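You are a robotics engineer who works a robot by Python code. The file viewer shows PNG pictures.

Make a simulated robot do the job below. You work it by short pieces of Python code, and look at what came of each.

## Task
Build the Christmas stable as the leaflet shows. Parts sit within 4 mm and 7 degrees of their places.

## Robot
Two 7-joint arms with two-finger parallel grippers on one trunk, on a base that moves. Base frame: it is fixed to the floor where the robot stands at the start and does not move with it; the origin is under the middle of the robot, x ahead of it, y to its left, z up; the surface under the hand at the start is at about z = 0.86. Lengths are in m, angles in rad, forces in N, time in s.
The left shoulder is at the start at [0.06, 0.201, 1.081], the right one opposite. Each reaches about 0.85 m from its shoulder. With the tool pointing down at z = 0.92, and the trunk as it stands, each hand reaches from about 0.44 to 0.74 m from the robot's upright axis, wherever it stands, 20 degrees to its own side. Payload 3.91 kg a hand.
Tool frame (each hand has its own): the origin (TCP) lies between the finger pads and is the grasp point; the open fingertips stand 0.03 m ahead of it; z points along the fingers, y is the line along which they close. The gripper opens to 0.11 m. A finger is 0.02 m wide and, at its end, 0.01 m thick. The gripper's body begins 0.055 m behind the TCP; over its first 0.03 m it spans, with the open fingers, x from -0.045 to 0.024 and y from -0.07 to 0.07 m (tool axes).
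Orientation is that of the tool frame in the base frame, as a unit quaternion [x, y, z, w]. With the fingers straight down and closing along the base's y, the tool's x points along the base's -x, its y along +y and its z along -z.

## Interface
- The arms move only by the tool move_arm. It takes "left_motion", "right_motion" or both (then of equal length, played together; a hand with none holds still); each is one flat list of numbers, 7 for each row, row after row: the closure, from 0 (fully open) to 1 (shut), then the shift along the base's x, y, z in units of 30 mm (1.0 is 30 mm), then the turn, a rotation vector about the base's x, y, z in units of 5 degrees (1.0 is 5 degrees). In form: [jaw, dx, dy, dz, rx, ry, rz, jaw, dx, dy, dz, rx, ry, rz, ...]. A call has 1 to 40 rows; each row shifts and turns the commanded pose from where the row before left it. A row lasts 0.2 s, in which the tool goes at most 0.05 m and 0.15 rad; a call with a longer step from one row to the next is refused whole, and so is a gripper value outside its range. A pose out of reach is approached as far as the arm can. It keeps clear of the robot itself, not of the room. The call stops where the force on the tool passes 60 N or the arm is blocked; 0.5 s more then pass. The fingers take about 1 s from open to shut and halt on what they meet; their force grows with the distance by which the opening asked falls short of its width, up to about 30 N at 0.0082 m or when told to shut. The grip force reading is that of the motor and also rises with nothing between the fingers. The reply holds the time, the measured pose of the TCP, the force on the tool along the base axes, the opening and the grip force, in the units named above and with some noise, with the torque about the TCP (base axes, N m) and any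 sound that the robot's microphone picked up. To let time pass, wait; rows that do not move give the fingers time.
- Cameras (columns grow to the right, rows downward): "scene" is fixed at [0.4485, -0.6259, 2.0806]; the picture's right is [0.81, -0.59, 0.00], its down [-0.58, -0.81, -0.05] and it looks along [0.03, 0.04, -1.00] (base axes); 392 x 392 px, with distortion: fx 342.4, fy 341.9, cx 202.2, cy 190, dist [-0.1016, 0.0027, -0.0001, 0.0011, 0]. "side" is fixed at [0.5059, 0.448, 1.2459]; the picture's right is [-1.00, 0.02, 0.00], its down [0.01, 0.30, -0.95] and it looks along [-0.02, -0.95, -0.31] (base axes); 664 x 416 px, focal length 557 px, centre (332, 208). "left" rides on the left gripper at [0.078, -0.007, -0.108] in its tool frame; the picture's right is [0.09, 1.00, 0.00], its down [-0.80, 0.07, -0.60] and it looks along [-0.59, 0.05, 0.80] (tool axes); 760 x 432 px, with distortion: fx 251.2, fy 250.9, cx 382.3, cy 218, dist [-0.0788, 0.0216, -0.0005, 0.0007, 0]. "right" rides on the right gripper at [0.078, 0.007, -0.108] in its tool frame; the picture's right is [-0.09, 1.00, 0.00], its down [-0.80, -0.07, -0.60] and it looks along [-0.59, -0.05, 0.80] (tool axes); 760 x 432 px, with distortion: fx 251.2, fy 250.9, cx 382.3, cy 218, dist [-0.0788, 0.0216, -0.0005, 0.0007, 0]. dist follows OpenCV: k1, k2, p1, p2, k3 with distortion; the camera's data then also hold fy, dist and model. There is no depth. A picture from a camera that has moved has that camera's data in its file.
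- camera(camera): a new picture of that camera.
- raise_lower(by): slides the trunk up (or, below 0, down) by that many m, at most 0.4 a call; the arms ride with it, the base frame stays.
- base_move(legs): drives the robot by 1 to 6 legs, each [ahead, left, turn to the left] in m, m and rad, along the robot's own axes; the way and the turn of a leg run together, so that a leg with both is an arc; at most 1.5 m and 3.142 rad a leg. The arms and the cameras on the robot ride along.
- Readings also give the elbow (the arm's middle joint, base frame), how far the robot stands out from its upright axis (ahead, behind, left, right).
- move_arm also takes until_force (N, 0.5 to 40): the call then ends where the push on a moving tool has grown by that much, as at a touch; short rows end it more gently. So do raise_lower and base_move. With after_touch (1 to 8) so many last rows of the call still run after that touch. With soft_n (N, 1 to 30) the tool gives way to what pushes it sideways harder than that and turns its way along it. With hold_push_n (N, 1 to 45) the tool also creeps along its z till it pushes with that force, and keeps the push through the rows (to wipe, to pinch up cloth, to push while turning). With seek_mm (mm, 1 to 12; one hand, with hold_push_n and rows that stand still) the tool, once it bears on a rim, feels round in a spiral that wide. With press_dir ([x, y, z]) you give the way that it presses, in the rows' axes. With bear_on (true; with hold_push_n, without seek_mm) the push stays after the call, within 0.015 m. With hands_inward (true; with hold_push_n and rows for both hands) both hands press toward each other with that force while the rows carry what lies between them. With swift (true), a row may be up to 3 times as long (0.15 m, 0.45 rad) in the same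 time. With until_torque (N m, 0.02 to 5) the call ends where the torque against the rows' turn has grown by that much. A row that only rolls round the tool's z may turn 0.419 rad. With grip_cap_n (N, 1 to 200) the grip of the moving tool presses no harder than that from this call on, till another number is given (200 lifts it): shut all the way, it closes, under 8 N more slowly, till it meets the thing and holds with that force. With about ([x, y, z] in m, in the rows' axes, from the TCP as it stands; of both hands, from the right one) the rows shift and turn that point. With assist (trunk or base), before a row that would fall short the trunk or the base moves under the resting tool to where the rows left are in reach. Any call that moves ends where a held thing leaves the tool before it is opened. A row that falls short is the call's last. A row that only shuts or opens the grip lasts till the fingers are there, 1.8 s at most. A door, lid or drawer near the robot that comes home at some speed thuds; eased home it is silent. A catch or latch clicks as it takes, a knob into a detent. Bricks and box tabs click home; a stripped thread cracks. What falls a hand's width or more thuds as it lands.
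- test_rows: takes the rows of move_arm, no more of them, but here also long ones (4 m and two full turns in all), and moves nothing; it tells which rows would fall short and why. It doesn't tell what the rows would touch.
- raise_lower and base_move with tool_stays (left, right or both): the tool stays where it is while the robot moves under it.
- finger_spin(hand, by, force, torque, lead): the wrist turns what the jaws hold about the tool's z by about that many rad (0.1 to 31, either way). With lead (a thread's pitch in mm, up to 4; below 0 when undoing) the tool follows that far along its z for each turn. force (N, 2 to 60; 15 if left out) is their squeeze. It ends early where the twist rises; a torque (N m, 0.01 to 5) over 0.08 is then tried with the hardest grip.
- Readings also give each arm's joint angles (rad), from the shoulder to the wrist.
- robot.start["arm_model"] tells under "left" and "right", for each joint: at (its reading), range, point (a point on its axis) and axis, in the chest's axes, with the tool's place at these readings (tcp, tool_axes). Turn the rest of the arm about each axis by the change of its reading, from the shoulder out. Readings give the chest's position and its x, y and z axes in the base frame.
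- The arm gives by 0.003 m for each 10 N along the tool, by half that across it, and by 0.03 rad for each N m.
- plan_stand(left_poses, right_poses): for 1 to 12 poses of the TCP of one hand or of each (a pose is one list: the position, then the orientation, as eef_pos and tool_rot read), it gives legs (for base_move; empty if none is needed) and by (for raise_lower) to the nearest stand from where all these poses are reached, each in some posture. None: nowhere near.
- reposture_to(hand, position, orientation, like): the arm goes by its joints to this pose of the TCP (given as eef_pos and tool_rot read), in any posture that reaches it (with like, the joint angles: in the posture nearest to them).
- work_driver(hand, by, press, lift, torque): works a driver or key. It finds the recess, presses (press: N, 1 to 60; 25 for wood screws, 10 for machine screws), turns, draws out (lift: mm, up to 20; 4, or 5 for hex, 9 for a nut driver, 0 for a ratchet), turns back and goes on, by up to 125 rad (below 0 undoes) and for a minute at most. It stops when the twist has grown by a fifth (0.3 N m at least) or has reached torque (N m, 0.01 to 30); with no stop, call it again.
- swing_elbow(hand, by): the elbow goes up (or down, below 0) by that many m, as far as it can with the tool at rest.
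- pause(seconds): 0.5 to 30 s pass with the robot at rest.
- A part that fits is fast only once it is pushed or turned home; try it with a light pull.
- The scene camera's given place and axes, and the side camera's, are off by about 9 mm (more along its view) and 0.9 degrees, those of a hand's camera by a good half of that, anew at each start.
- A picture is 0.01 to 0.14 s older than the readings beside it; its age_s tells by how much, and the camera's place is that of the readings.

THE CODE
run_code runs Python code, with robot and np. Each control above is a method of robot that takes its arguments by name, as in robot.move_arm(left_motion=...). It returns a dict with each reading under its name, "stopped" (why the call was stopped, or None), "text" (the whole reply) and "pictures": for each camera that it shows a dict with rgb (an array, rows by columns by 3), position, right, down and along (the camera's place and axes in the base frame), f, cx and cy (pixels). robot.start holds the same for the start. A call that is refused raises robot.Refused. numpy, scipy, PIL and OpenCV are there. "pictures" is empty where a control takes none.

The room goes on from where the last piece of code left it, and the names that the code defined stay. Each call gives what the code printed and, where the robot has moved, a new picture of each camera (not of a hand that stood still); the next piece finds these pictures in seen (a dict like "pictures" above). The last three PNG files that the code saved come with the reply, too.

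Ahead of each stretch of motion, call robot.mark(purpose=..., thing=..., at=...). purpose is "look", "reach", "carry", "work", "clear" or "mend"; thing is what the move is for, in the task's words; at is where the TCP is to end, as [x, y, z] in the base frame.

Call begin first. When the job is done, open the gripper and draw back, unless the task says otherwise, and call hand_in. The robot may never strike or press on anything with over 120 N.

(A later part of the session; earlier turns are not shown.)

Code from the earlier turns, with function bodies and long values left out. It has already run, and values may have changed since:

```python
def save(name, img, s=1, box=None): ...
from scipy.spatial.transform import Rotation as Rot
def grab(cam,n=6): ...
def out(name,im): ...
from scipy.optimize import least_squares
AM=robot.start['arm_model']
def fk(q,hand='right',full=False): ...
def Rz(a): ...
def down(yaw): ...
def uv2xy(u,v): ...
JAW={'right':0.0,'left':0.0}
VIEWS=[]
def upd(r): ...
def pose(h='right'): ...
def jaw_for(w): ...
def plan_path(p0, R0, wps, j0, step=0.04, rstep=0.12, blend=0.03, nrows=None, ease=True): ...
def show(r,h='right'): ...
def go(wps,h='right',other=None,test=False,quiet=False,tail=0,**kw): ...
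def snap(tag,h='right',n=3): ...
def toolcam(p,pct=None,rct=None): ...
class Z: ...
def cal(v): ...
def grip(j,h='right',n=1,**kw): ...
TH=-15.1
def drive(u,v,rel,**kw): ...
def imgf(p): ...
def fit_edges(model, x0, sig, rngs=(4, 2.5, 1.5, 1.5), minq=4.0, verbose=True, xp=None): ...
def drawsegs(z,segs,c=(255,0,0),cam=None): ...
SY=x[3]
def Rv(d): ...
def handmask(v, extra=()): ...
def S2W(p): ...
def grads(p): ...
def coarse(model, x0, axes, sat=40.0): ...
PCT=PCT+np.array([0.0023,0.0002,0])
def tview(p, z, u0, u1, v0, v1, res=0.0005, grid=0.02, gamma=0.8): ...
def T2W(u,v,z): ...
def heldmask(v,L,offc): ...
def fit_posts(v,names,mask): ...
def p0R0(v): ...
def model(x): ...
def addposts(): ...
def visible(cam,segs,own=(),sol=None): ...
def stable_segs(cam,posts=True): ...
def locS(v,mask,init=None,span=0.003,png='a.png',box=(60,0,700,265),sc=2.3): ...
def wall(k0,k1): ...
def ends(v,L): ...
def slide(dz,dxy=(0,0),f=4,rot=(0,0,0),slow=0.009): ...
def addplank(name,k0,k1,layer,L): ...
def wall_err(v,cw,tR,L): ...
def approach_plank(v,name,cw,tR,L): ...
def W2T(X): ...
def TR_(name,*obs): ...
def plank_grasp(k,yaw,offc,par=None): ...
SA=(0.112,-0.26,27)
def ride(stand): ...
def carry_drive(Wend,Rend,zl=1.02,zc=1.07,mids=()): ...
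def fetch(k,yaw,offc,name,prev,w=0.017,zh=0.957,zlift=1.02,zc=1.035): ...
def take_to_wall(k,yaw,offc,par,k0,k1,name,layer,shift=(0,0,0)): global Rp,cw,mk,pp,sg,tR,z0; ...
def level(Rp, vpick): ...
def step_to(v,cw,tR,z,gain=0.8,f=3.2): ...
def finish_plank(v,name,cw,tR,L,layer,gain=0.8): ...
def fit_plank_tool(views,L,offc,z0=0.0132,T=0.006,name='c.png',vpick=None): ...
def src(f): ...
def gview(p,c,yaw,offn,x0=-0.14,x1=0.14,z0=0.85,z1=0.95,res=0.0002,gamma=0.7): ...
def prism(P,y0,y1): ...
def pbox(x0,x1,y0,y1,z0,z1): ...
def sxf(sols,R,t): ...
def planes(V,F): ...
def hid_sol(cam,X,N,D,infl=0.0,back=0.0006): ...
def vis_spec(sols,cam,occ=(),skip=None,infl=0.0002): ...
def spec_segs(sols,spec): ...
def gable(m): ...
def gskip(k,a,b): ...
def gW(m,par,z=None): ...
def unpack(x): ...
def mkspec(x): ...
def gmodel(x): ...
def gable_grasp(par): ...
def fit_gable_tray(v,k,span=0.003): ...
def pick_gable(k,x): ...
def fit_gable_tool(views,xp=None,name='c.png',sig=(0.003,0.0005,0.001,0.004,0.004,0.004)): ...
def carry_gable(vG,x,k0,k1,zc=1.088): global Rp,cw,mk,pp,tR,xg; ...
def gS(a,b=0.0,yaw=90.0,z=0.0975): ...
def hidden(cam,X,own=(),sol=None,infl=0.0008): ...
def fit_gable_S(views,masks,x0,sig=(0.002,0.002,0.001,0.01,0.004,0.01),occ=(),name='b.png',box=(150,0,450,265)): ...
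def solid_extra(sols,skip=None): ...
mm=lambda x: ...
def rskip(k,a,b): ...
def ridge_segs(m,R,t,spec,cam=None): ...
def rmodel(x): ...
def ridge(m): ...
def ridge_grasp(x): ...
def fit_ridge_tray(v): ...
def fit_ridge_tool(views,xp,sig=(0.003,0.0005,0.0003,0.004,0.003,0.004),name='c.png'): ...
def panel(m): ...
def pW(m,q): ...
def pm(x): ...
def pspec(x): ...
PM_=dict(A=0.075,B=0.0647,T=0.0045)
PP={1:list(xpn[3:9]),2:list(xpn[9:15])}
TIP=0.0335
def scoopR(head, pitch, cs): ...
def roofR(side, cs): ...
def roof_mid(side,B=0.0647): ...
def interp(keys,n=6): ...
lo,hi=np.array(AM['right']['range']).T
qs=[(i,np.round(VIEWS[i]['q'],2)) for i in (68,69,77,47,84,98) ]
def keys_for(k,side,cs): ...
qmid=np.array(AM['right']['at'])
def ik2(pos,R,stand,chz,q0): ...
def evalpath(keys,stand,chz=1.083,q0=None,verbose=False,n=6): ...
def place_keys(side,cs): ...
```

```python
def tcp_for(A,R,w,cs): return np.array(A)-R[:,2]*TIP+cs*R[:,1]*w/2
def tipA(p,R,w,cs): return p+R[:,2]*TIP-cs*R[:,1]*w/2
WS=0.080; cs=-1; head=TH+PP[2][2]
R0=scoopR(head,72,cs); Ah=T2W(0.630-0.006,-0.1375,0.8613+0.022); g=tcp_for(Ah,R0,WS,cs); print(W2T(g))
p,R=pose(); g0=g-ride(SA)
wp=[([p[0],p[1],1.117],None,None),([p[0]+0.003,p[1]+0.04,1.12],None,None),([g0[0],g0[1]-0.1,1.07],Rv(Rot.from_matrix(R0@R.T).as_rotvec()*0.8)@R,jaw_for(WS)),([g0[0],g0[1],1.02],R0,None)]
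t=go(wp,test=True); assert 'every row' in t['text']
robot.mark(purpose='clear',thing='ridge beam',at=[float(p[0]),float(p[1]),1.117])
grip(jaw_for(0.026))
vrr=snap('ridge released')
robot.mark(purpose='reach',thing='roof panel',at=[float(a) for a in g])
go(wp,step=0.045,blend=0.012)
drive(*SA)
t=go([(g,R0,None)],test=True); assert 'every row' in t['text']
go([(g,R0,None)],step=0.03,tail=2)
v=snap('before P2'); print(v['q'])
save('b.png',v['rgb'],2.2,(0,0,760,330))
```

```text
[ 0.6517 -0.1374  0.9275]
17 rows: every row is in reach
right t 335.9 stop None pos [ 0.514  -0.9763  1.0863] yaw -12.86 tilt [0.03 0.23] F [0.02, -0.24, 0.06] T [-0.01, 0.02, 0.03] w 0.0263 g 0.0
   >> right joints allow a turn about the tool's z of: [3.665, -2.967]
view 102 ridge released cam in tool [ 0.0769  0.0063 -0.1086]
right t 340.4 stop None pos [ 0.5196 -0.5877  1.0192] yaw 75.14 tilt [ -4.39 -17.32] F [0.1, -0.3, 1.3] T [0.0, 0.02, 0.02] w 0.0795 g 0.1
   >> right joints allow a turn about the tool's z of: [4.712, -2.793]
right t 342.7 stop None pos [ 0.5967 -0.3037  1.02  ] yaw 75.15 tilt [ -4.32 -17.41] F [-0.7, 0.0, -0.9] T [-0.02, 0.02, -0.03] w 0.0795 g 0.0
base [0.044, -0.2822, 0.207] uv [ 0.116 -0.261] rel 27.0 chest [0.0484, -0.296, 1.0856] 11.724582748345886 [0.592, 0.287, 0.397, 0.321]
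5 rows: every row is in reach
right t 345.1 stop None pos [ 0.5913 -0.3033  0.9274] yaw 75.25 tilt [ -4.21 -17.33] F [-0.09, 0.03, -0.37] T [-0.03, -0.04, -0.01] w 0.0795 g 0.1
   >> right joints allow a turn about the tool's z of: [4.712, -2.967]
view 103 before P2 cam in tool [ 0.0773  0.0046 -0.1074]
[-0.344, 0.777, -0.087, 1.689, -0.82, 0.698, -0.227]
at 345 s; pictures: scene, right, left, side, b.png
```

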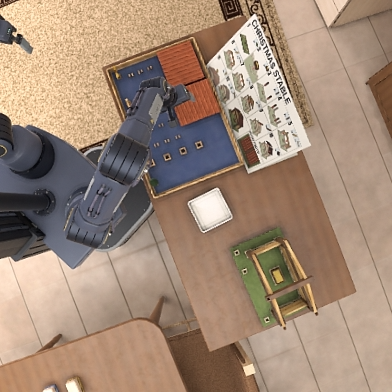

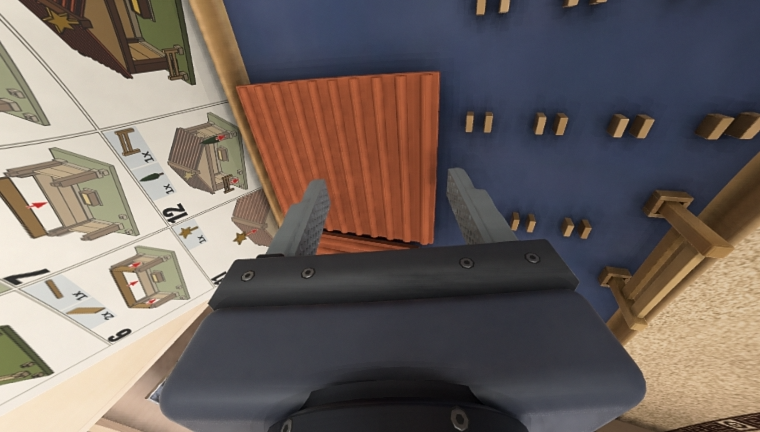

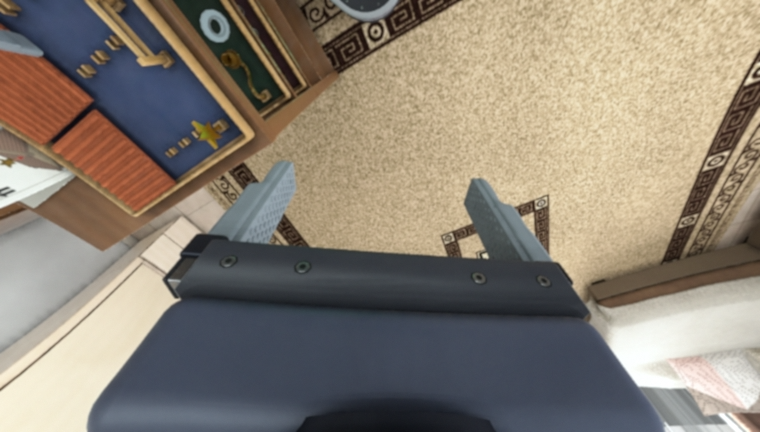

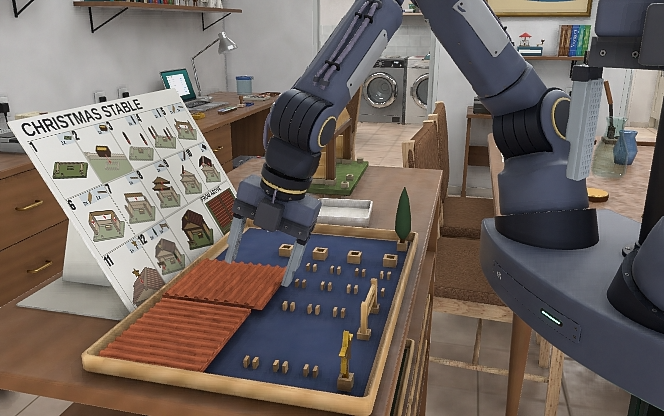

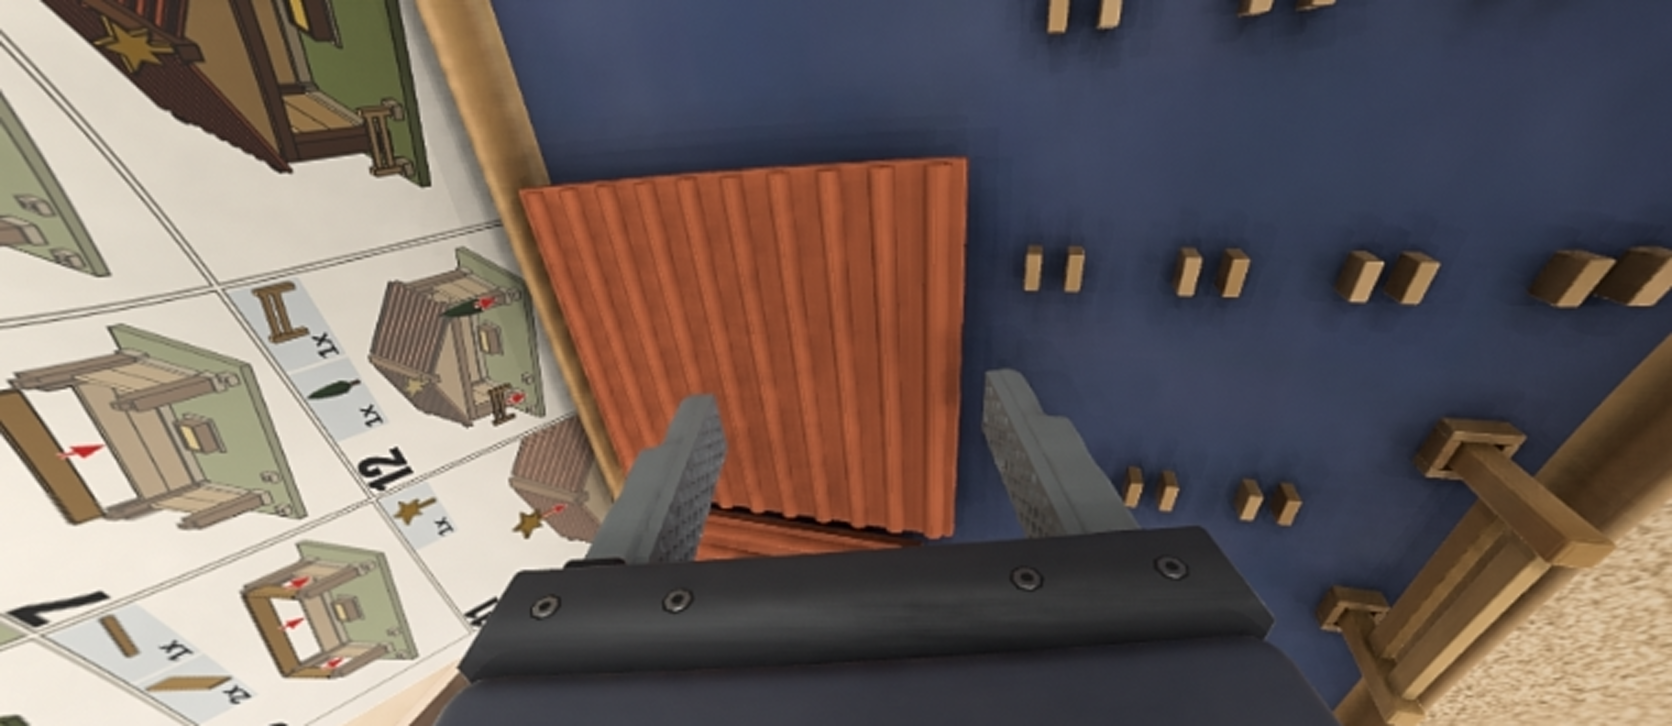

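```python
def finger_sols(w,t=0.0107,hw=0.0113):
    return [pbox(-hw,hw,*sorted((s*w/2,s*(w/2+t))),0.003,TIP) for s in(-1,1)]
def fit_panel(views,Rp0,tp0,sig=(0.003,0.003,0.003,0.02,0.02,0.02),name='a.png',box=(200,20,520,270),sc=4.5,span=0.003,rngs=(3,2,1.5,1.2),extra=None):
    # panel pose in the tool frame; origin: middle of the underside's near edge (x into the panel)
    def so(x): return sxf([pbox(0,2*PM_['A'],-PM_['B'],PM_['B'],0,PM_['T'])],Rp0@Rv(x[3:6]),tp0+Rp0@x[:3])
    m=handmask(views[0]) if extra is None else extra
    for q in views: imgf(q); grads(q)
    def spec(x):
        s0=so(x); rb=sxf([pbox(0.004,2*PM_['A']-0.004,-PM_['B']+0.001,PM_['B']-0.001,0.001,0.0075)],Rp0@Rv(x[3:6]),tp0+Rp0@x[:3])[0]
        sp=vis_spec(s0,PCT); return [s for s,sg in zip(sp,spec_segs(s0,sp)) if not hid_sol(PCT,((sg[0]+sg[1])/2)[None],*planes(*rb),0,0.0005)[0]]
    sp=spec(np.zeros(6)); mm=lambda x:[(toolcam(q),spec_segs(so(x),sp),m) for q in views]
    g=np.arange(-span,span+1e-6,0.001)
    x0=coarse(mm,np.zeros(6),[(0,g),(1,g),(2,g)]) if span else np.zeros(6)
    x,sd=fit_edges(mm,x0,sig,rngs=rngs,minq=3,xp=np.zeros(6))
    R=Rp0@Rv(x[3:6]); t=tp0+Rp0@x[:3]
    print('panel corr',np.round(x[:3]*1000,2),np.round(np.degrees(x[3:]),2),'sd',np.round(sd[:3]*1000,2),np.round(np.degrees(sd[3:]),2))
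    q=views[-1]; z=drawsegs(Z(toolcam(q),box,sc,gamma=0.7),mm(x)[-1][1],(0,255,255))
    fs=finger_sols(q['w']); drawsegs(z,spec_segs(fs,vis_spec(fs,PCT)),(255,255,0)).save(name)
    return R,t
def panel_state(v,R,t,cs):
    # edge relative to the lower fingertip, and in the table frame
    c=cal(v); A=tipA(np.zeros(3),np.eye(3),v['w'],cs); d=t-A
    Ew=c['tcp']+c['R']@t; Rw=c['R']@R; Aw=c['tcp']+c['R']@A
    print('edge vs fingertip: overlap %.1f  above face %.1f  sideways %.1f mm; rel angle %.1f, skew %.1f'%(-d[2]*1000,cs*d[1]*1000,d[0]*1000,np.degrees(np.arctan2(cs*R[1,0],R[2,0])),np.degrees(np.arcsin(R[0,0]))))
    print('edge T',W2T(Ew),'tip T',W2T(Aw),'tilt %.1f roll %.1f head %.1f'%(np.degrees(-np.arcsin(Rw[2,0])),np.degrees(np.arcsin(Rw[2,1])),np.degrees(np.arctan2(Rw[1,0],Rw[0,0]))-TH),'pitch %.1f'%np.degrees(-np.arcsin(c['R'][2,2])))
    return Ew,Rw,Aw
c=cal(v); Rw=Rz(head); Ew=T2W(0.6301,-0.1377,0.869)
Rq,tq=fit_panel([v],c['R'].T@Rw,c['R'].T@(Ew-c['tcp']),sig=(0.003,0.003,0.001,0.005,0.005,0.02))
Ew,Rw,Aw=panel_state(v,Rq,tq,cs)
```

```text
n 416 med 0.31 in 0.90
panel corr [ 1.77 -1.37  0.07] [ 0.16 -0.54  0.16] sd [0.09 0.08 0.6 ] [0.13 0.21 0.04]
edge vs fingertip: overlap -16.2  above face 3.5  sideways 0.8 mm; rel angle 72.7, skew 0.0
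edge T [ 0.6319 -0.1391  0.8691] tip T [ 0.6236 -0.1384  0.8834] tilt -0.5 roll 0.2 head 0.3 pitch 72.1
at 345 s; pictures: a.png
```

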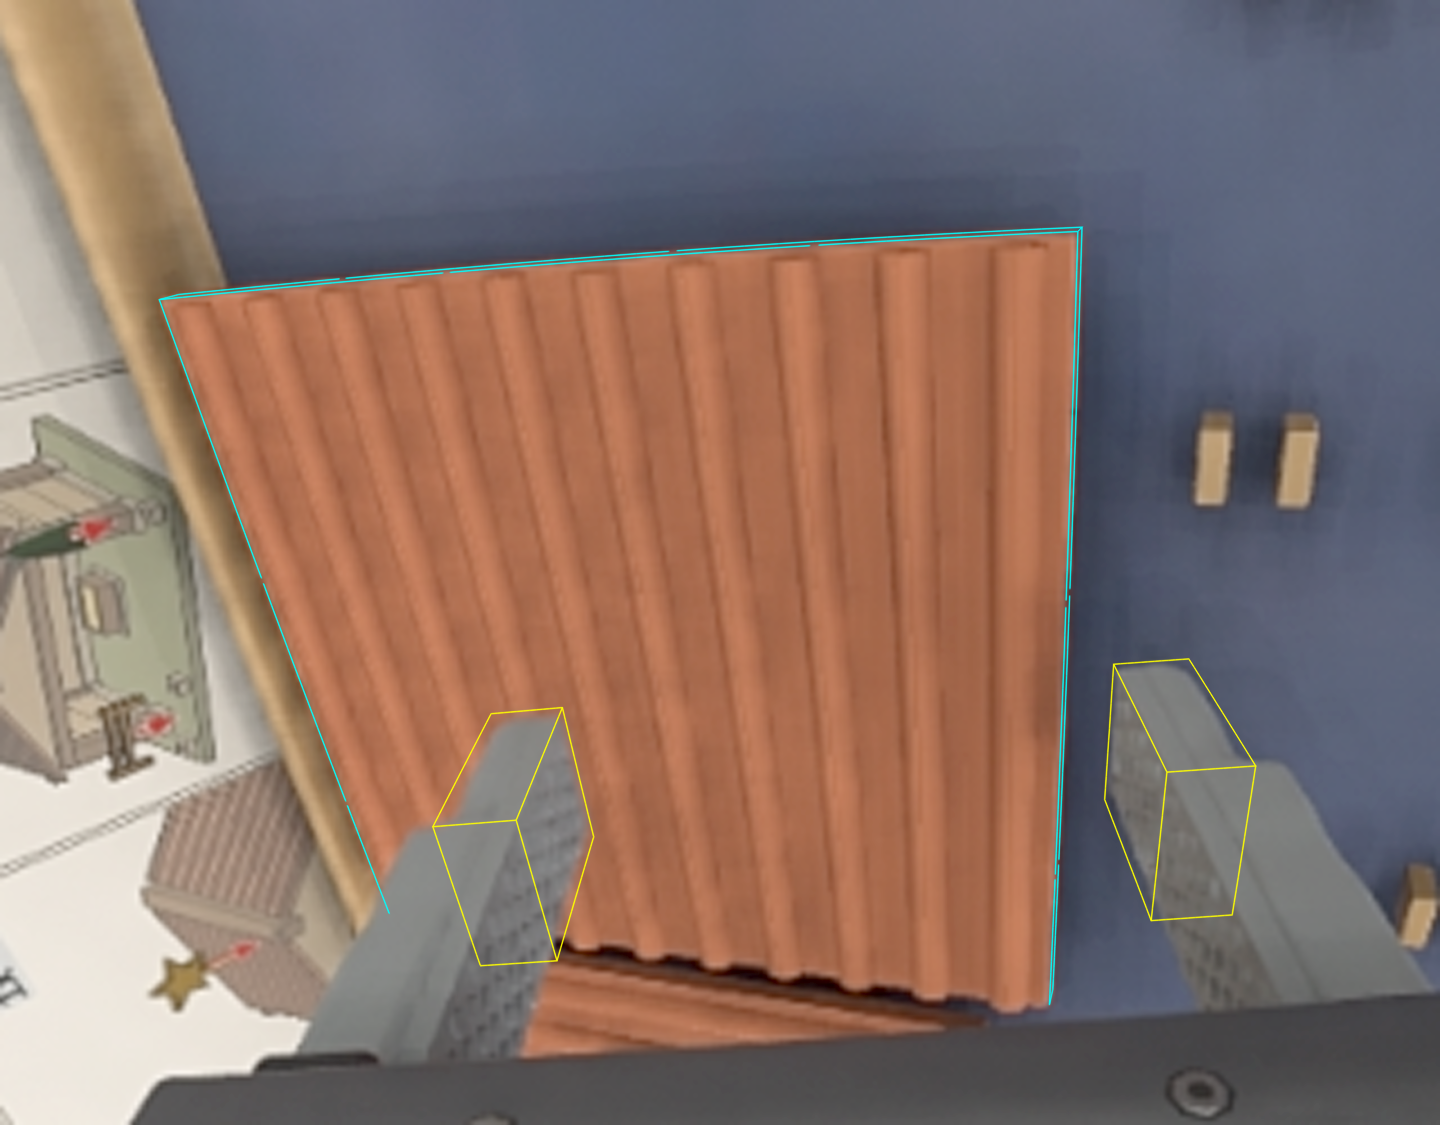

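```python
def rows_T(steps,j,head):
    # steps: (forward, left, up) in m
    o=[]
    for s in steps:
        d=Rz(head)@np.array(s,float); o+= [j,d[0]/0.03,d[1]/0.03,d[2]/0.03,0,0,0]
    return [float(a) for a in o]
j=JAW['right']; p,R=pose()
robot.mark(purpose='reach',thing='roof panel',at=[float(a) for a in p+Rz(head)@np.array([0.011,0,-0.018])])
steps=[(0.0015,-0.0003,-0.004)]*3+[(0,0,-0.0015)]*7+[(0,0,0.0006)]
r=upd(robot.move_arm(right_motion=rows_T(steps,j,head),until_force=3,after_touch=1)); show(r); print(W2T(pose()[0])-W2T(p))
v=snap('P2 floor'); c=cal(v)
Rq,tq=fit_panel([v],c['R'].T@Rw,c['R'].T@(Ew-c['tcp']),sig=(0.003,0.003,0.001,0.005,0.005,0.02))
Ew,Rw,Aw=panel_state(v,Rq,tq,cs)
```

```text
right t 347.9 stop None pos [ 0.5955 -0.3036  0.91  ] yaw 75.15 tilt [ -4.32 -17.41] F [0.4, 0.1, -0.3] T [-0.01, -0.03, 0.02] w 0.0795 g 0.0
   >> right joints allow a turn about the tool's z of: [4.712, -2.967]
   >> a touch in row 10; it went on from row 11
[ 0.0041  0.0008 -0.0174]
view 104 P2 floor cam in tool [ 0.0786  0.0046 -0.1072]
n 407 med 0.34 in 0.86
panel corr [-0.31  0.86 -0.77] [ 0.03 -0.42 -0.08] sd [0.08 0.08 0.58] [0.12 0.21 0.04]
edge vs fingertip: overlap 1.1  above face 4.4  sideways 0.1 mm; rel angle 73.1, skew 0.0
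edge T [ 0.6316 -0.1382  0.8683] tip T [ 0.6277 -0.1381  0.8659] tilt -1.0 roll 0.2 head 0.2 pitch 72.1
at 348 s; pictures: scene, right, side, a.png
```

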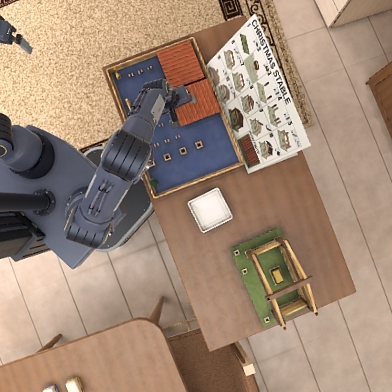

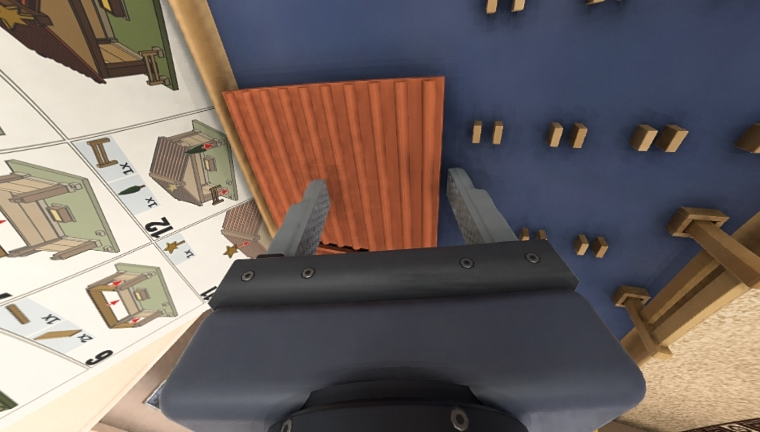

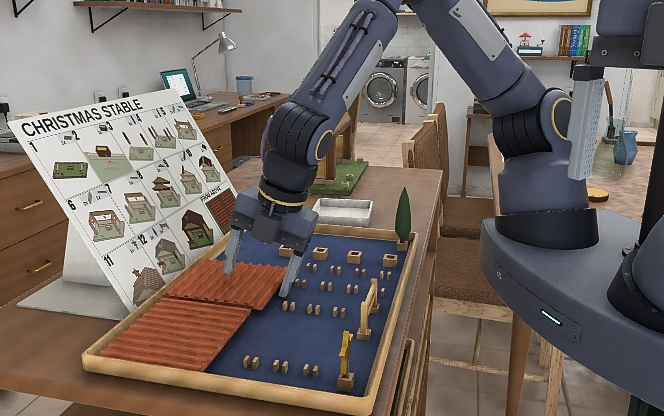

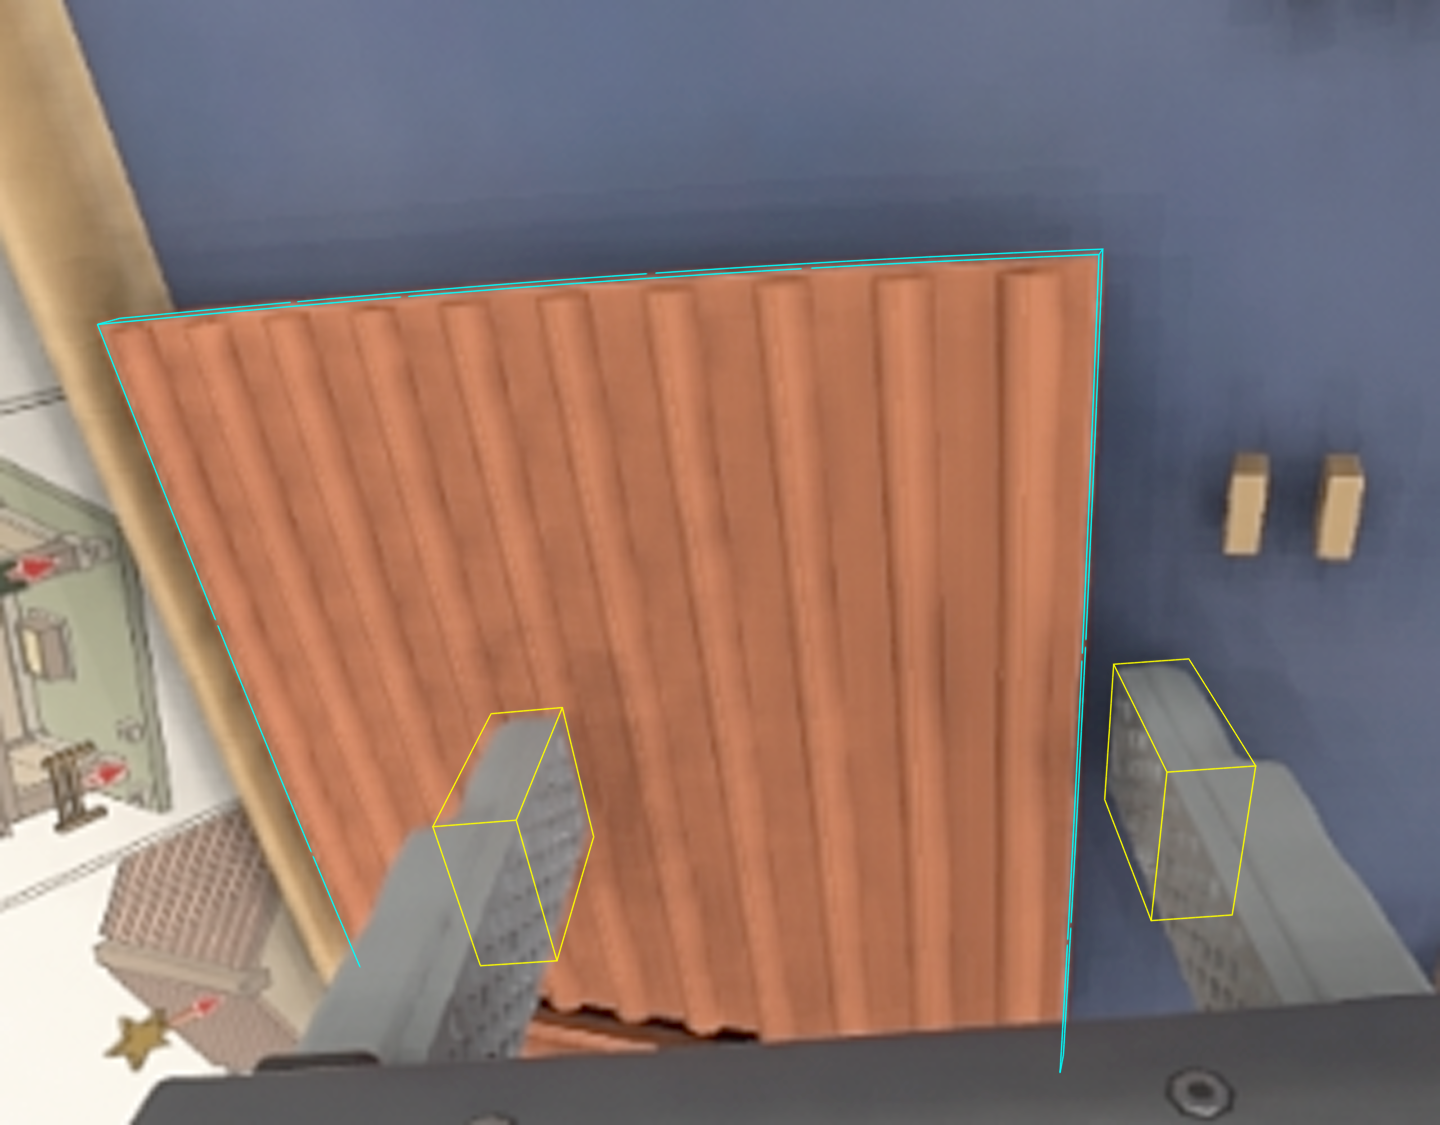

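```python
p,R=pose()
r=upd(robot.move_arm(right_motion=rows_T([(0.002,0,0)]*2+[(0.0012,0,0)]*8,j,head),until_force=3)); show(r); print(W2T(pose()[0])-W2T(p))
v=snap('P2 pushed'); c=cal(v)
Rq,tq=fit_panel([v],c['R'].T@Rz(head),c['R'].T@(T2W(0.6335,-0.138,0.869)-c['tcp']),sig=(0.003,0.003,0.0007,0.004,0.004,0.02))
Ew,Rw,Aw=panel_state(v,Rq,tq,cs)
```

```text
right t 350.3 stop stopped in row 9 (right hand): the force on the tool changed by as much as was asked; the commanded pose now lies on the row's line, as far along as the tool got pos [ 0.606  -0.3054  0.9094] yaw 75.25 tilt [ -4.21 -17.33] F [-0.8, 1.1, -0.5] T [0.07, 0.04, -0.02] w 0.0797 g 1.4
   >> right joints allow a turn about the tool's z of: [4.712, -2.967]
   >> stopped in row 9 (right hand): the force on the tool changed by as much as was asked; the commanded pose now lies on the row's line, as far along as the tool got
[ 0.0106  0.001  -0.0006]
view 105 P2 pushed cam in tool [ 0.0777  0.0065 -0.1085]
n 370 med 0.32 in 0.89
panel corr [ 2.23  0.68 -0.91] [ 0.12 -0.02  0.21] sd [0.06 0.07 0.45] [0.12 0.16 0.04]
edge vs fingertip: overlap 2.8  above face -0.7  sideways 0.6 mm; rel angle 72.2, skew -0.1
edge T [ 0.6357 -0.1373  0.8681] tip T [ 0.6372 -0.1367  0.8656] tilt -0.0 roll 0.1 head 0.4 pitch 72.1
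at 350 s; pictures: scene, right, side, a.png
```

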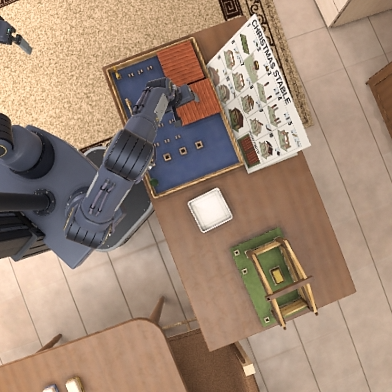

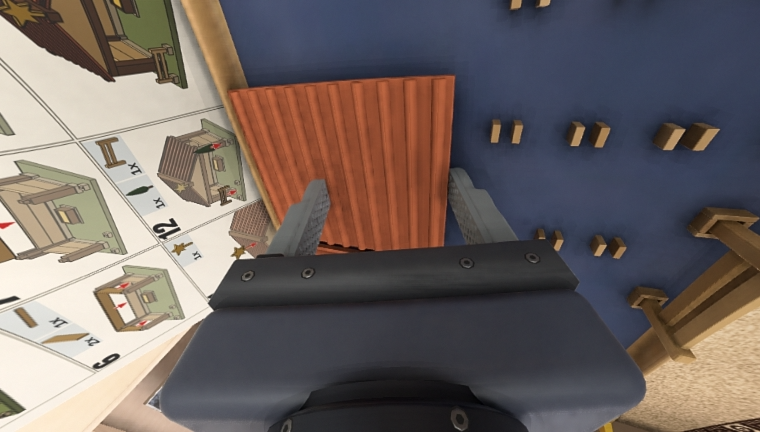

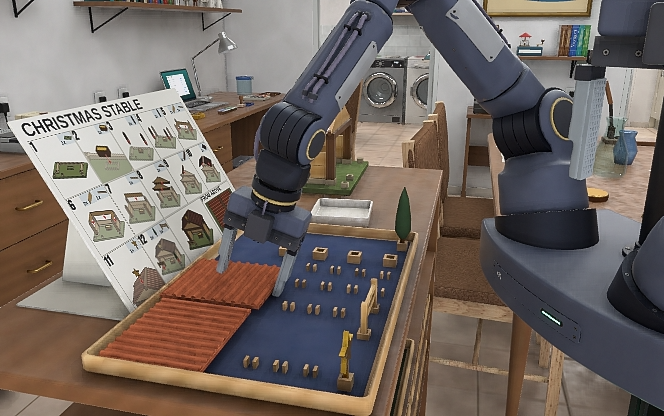

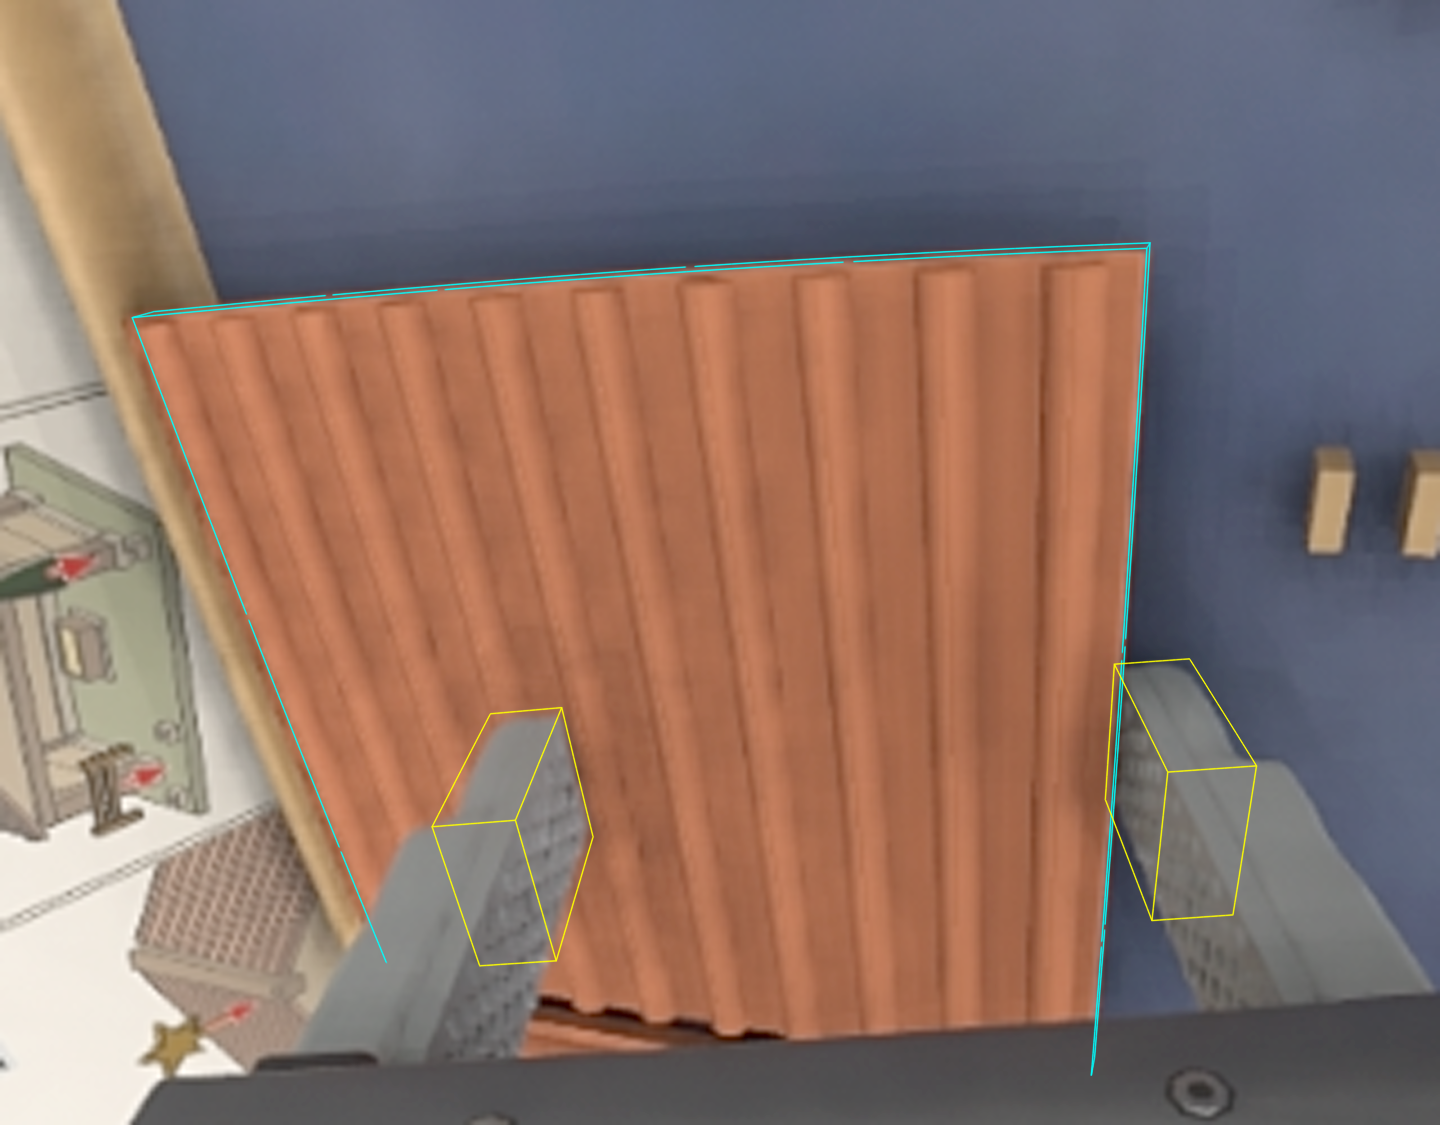

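```python
def arcE(dz):
    # forward shift and tilt of the panel for a lift dz of its near edge (far end against the rim)
    ph=np.radians(np.linspace(0,50,501)); z=np.where(ph<np.radians(16.9),0.125*np.sin(ph)+0.0076*np.cos(ph),0.15*np.sin(ph))-0.0076
    s=0.15*(1-np.cos(ph))-0.0045*np.sin(ph); return np.interp(dz,z,s),np.degrees(np.interp(dz,z,ph))
def scoop_rows(head,cs,w,dz0,dz1,dth,bias,n,delta=0.003,slide=0.0,jaw=None):
    p,R=pose(); h=Rz(head)[:,0]; l=Rz(head)[:,1]; Et=np.array([0,-cs*w/2,TIP-delta]); E0=p+R@Et
    t=np.linspace(0,1,n+1); t=t*t*(3-2*t)*0.5+t*0.5; P=[];RR=[]
    for a in t:
        Ri=Rv(-l*np.radians(dth*a))@R; dz=dz0+(dz1-dz0)*a
        E=E0+h*(arcE(dz)[0]-arcE(dz0)[0]+bias*min(1,a*4))+[0,0,dz-dz0]
        P.append(E-Ri@(Et-np.array([0,0,slide*a]))); RR.append(Ri)
    P=np.array(P); Q=Rot.from_matrix(np.array(RR))
    rows=np.c_[np.full(n,JAW['right'] if jaw is None else jaw),np.diff(P,axis=0)/0.03,np.degrees((Q[1:]*Q[:-1].inv()).as_rotvec())/5]
    print('end pitch %.1f'%np.degrees(-np.arcsin(RR[-1][2,2])),'end tcp',P[-1])
    return [float(a) for a in rows.ravel()],P[-1]
def look_panel(tag,Eg,tilt,head,cs,**kw):
    v=snap(tag); c=cal(v); Rw=Rz(head)@Rv([0,np.radians(tilt),0])
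    Rq,tq=fit_panel([v],c['R'].T@Rw,c['R'].T@(Eg-c['tcp']),**kw)
    return (v,Rq,tq)+panel_state(v,Rq,tq,cs)
E0=Ew.copy(); E0[2]=0.869
rows,pe=scoop_rows(head,cs,WS,0,0.022,32,0.0008,12)
t=robot.test_rows(right_motion=rows); print(t['text']); assert 'every row' in t['text']
robot.mark(purpose='work',thing='roof panel',at=[float(a) for a in pe])
r=upd(robot.move_arm(right_motion=rows,until_force=9)); show(r); print(r['right_joint angles'])
s,ph=arcE(0.022)
v,Rq,tq,Ew,Rw,Aw=look_panel('P2 lifted',E0+Rz(head)[:,0]*s+[0,0,0.022],ph,head,cs,sig=(0.003,0.003,0.002,0.01,0.02,0.02),box=(240,20,520,270))
```

```text
end pitch 40.2 end tcp [ 0.5829 -0.2992  0.9404]
every row is in reach
right t 353.1 stop None pos [ 0.5832 -0.2999  0.9403] yaw 75.14 tilt [-12.97 -48.33] F [-1.7, -0.3, 0.0] T [-0.01, 0.02, -0.02] w 0.0794 g 0.3
   >> right joints allow a turn about the tool's z of: [2.094, -5.411]
[-0.956, 0.984, -0.675, 1.969, -1.66, 0.476, 0.956]
view 106 P2 lifted cam in tool [ 0.0774  0.0078 -0.1088]
n 218 med 0.18 in 0.84
panel corr [ 3.07 -0.09 -1.64] [ 0.18 -0.44  0.11] sd [1.26 0.21 1.16] [0.12 0.56 0.1 ]
edge vs fingertip: overlap 0.9  above face -0.3  sideways 0.1 mm; rel angle 30.1, skew -0.0
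edge T [ 0.64   -0.1374  0.8888] tip T [ 0.6409 -0.1373  0.8885] tilt 9.8 roll 0.2 head 0.3 pitch 39.8
at 353 s; pictures: scene, right, side, a.png
```

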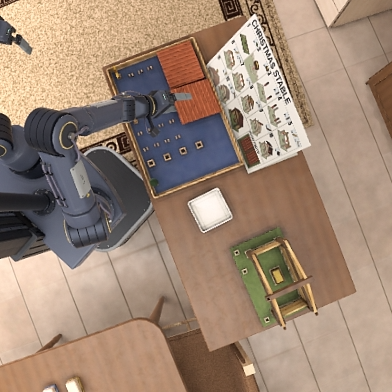

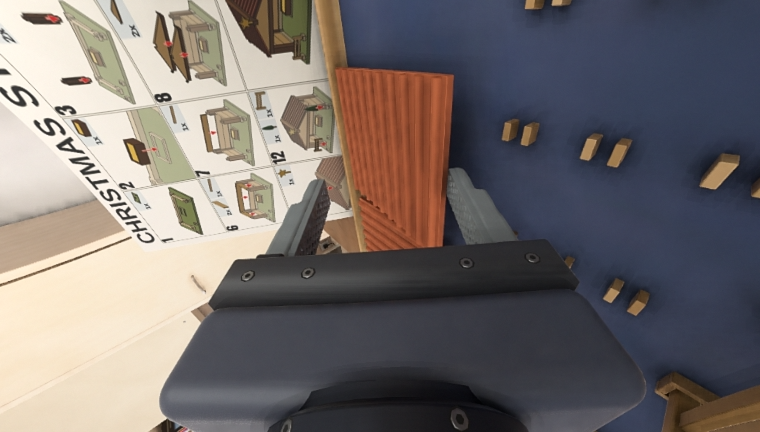

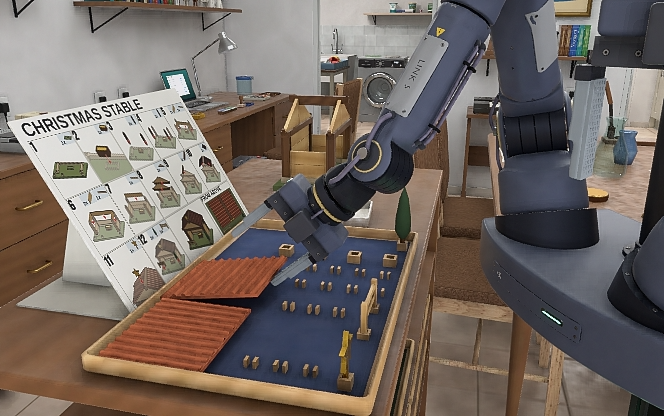

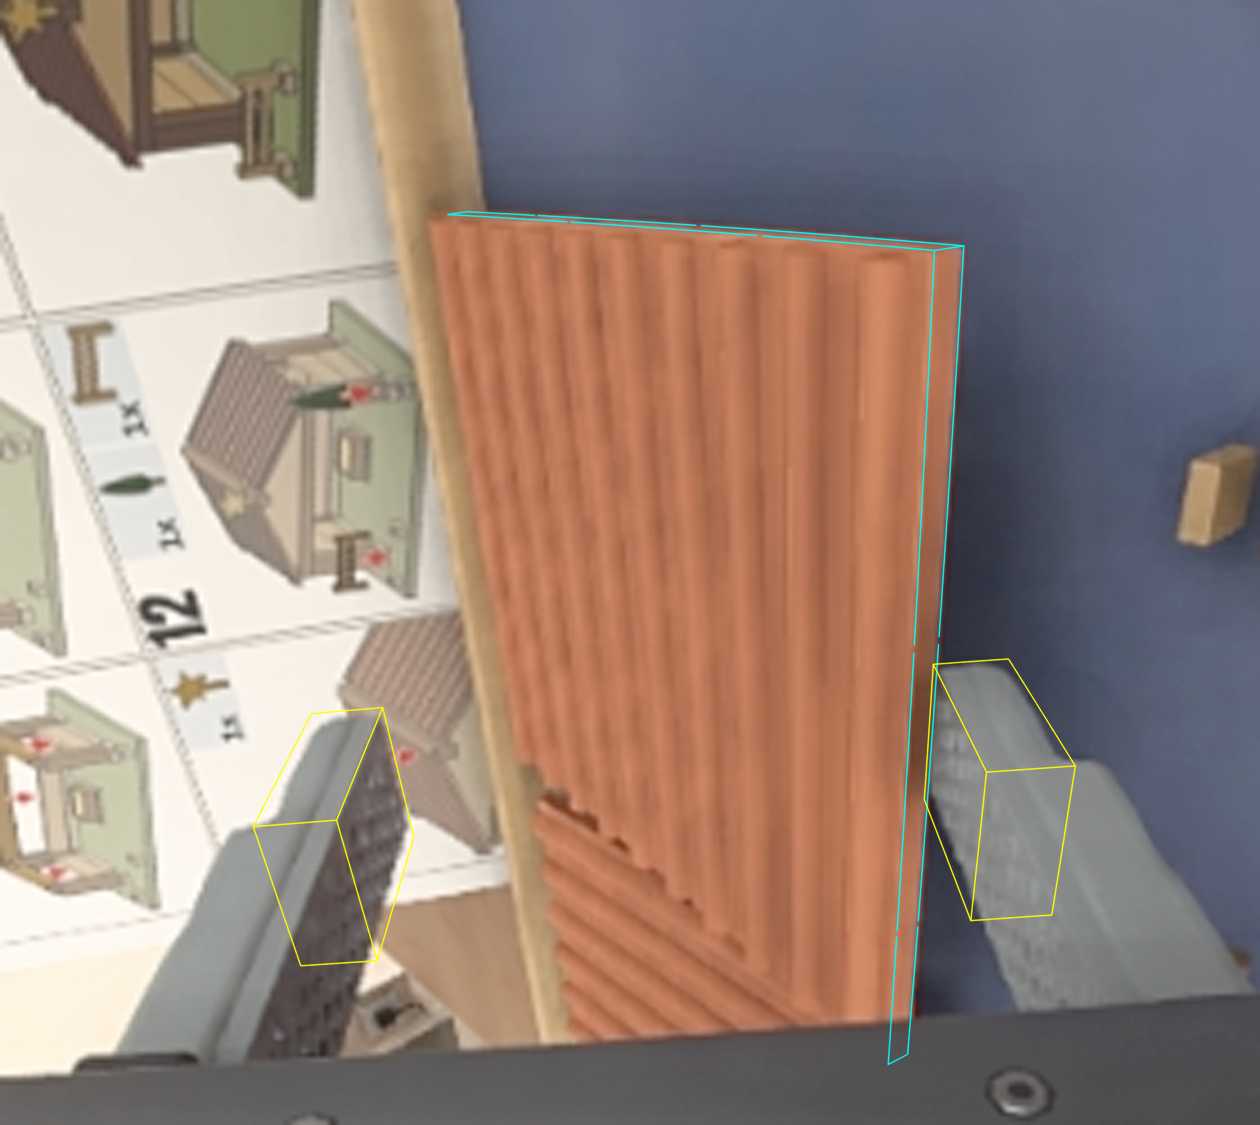

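```python
out('a.png',np.hstack([Z(VIEWS[i],(430,155,475,215),14,gamma=0.6).im for i in (105,106)]))
sp_=grab('side',8); Z(sp_,(150,240,320,320),9,gamma=0.55).save('b.png')
Z(sp_,(255,245,305,300),18,gamma=0.6).save('c.png')
```

```text
at 353 s; pictures: a.png, b.png, c.png
```

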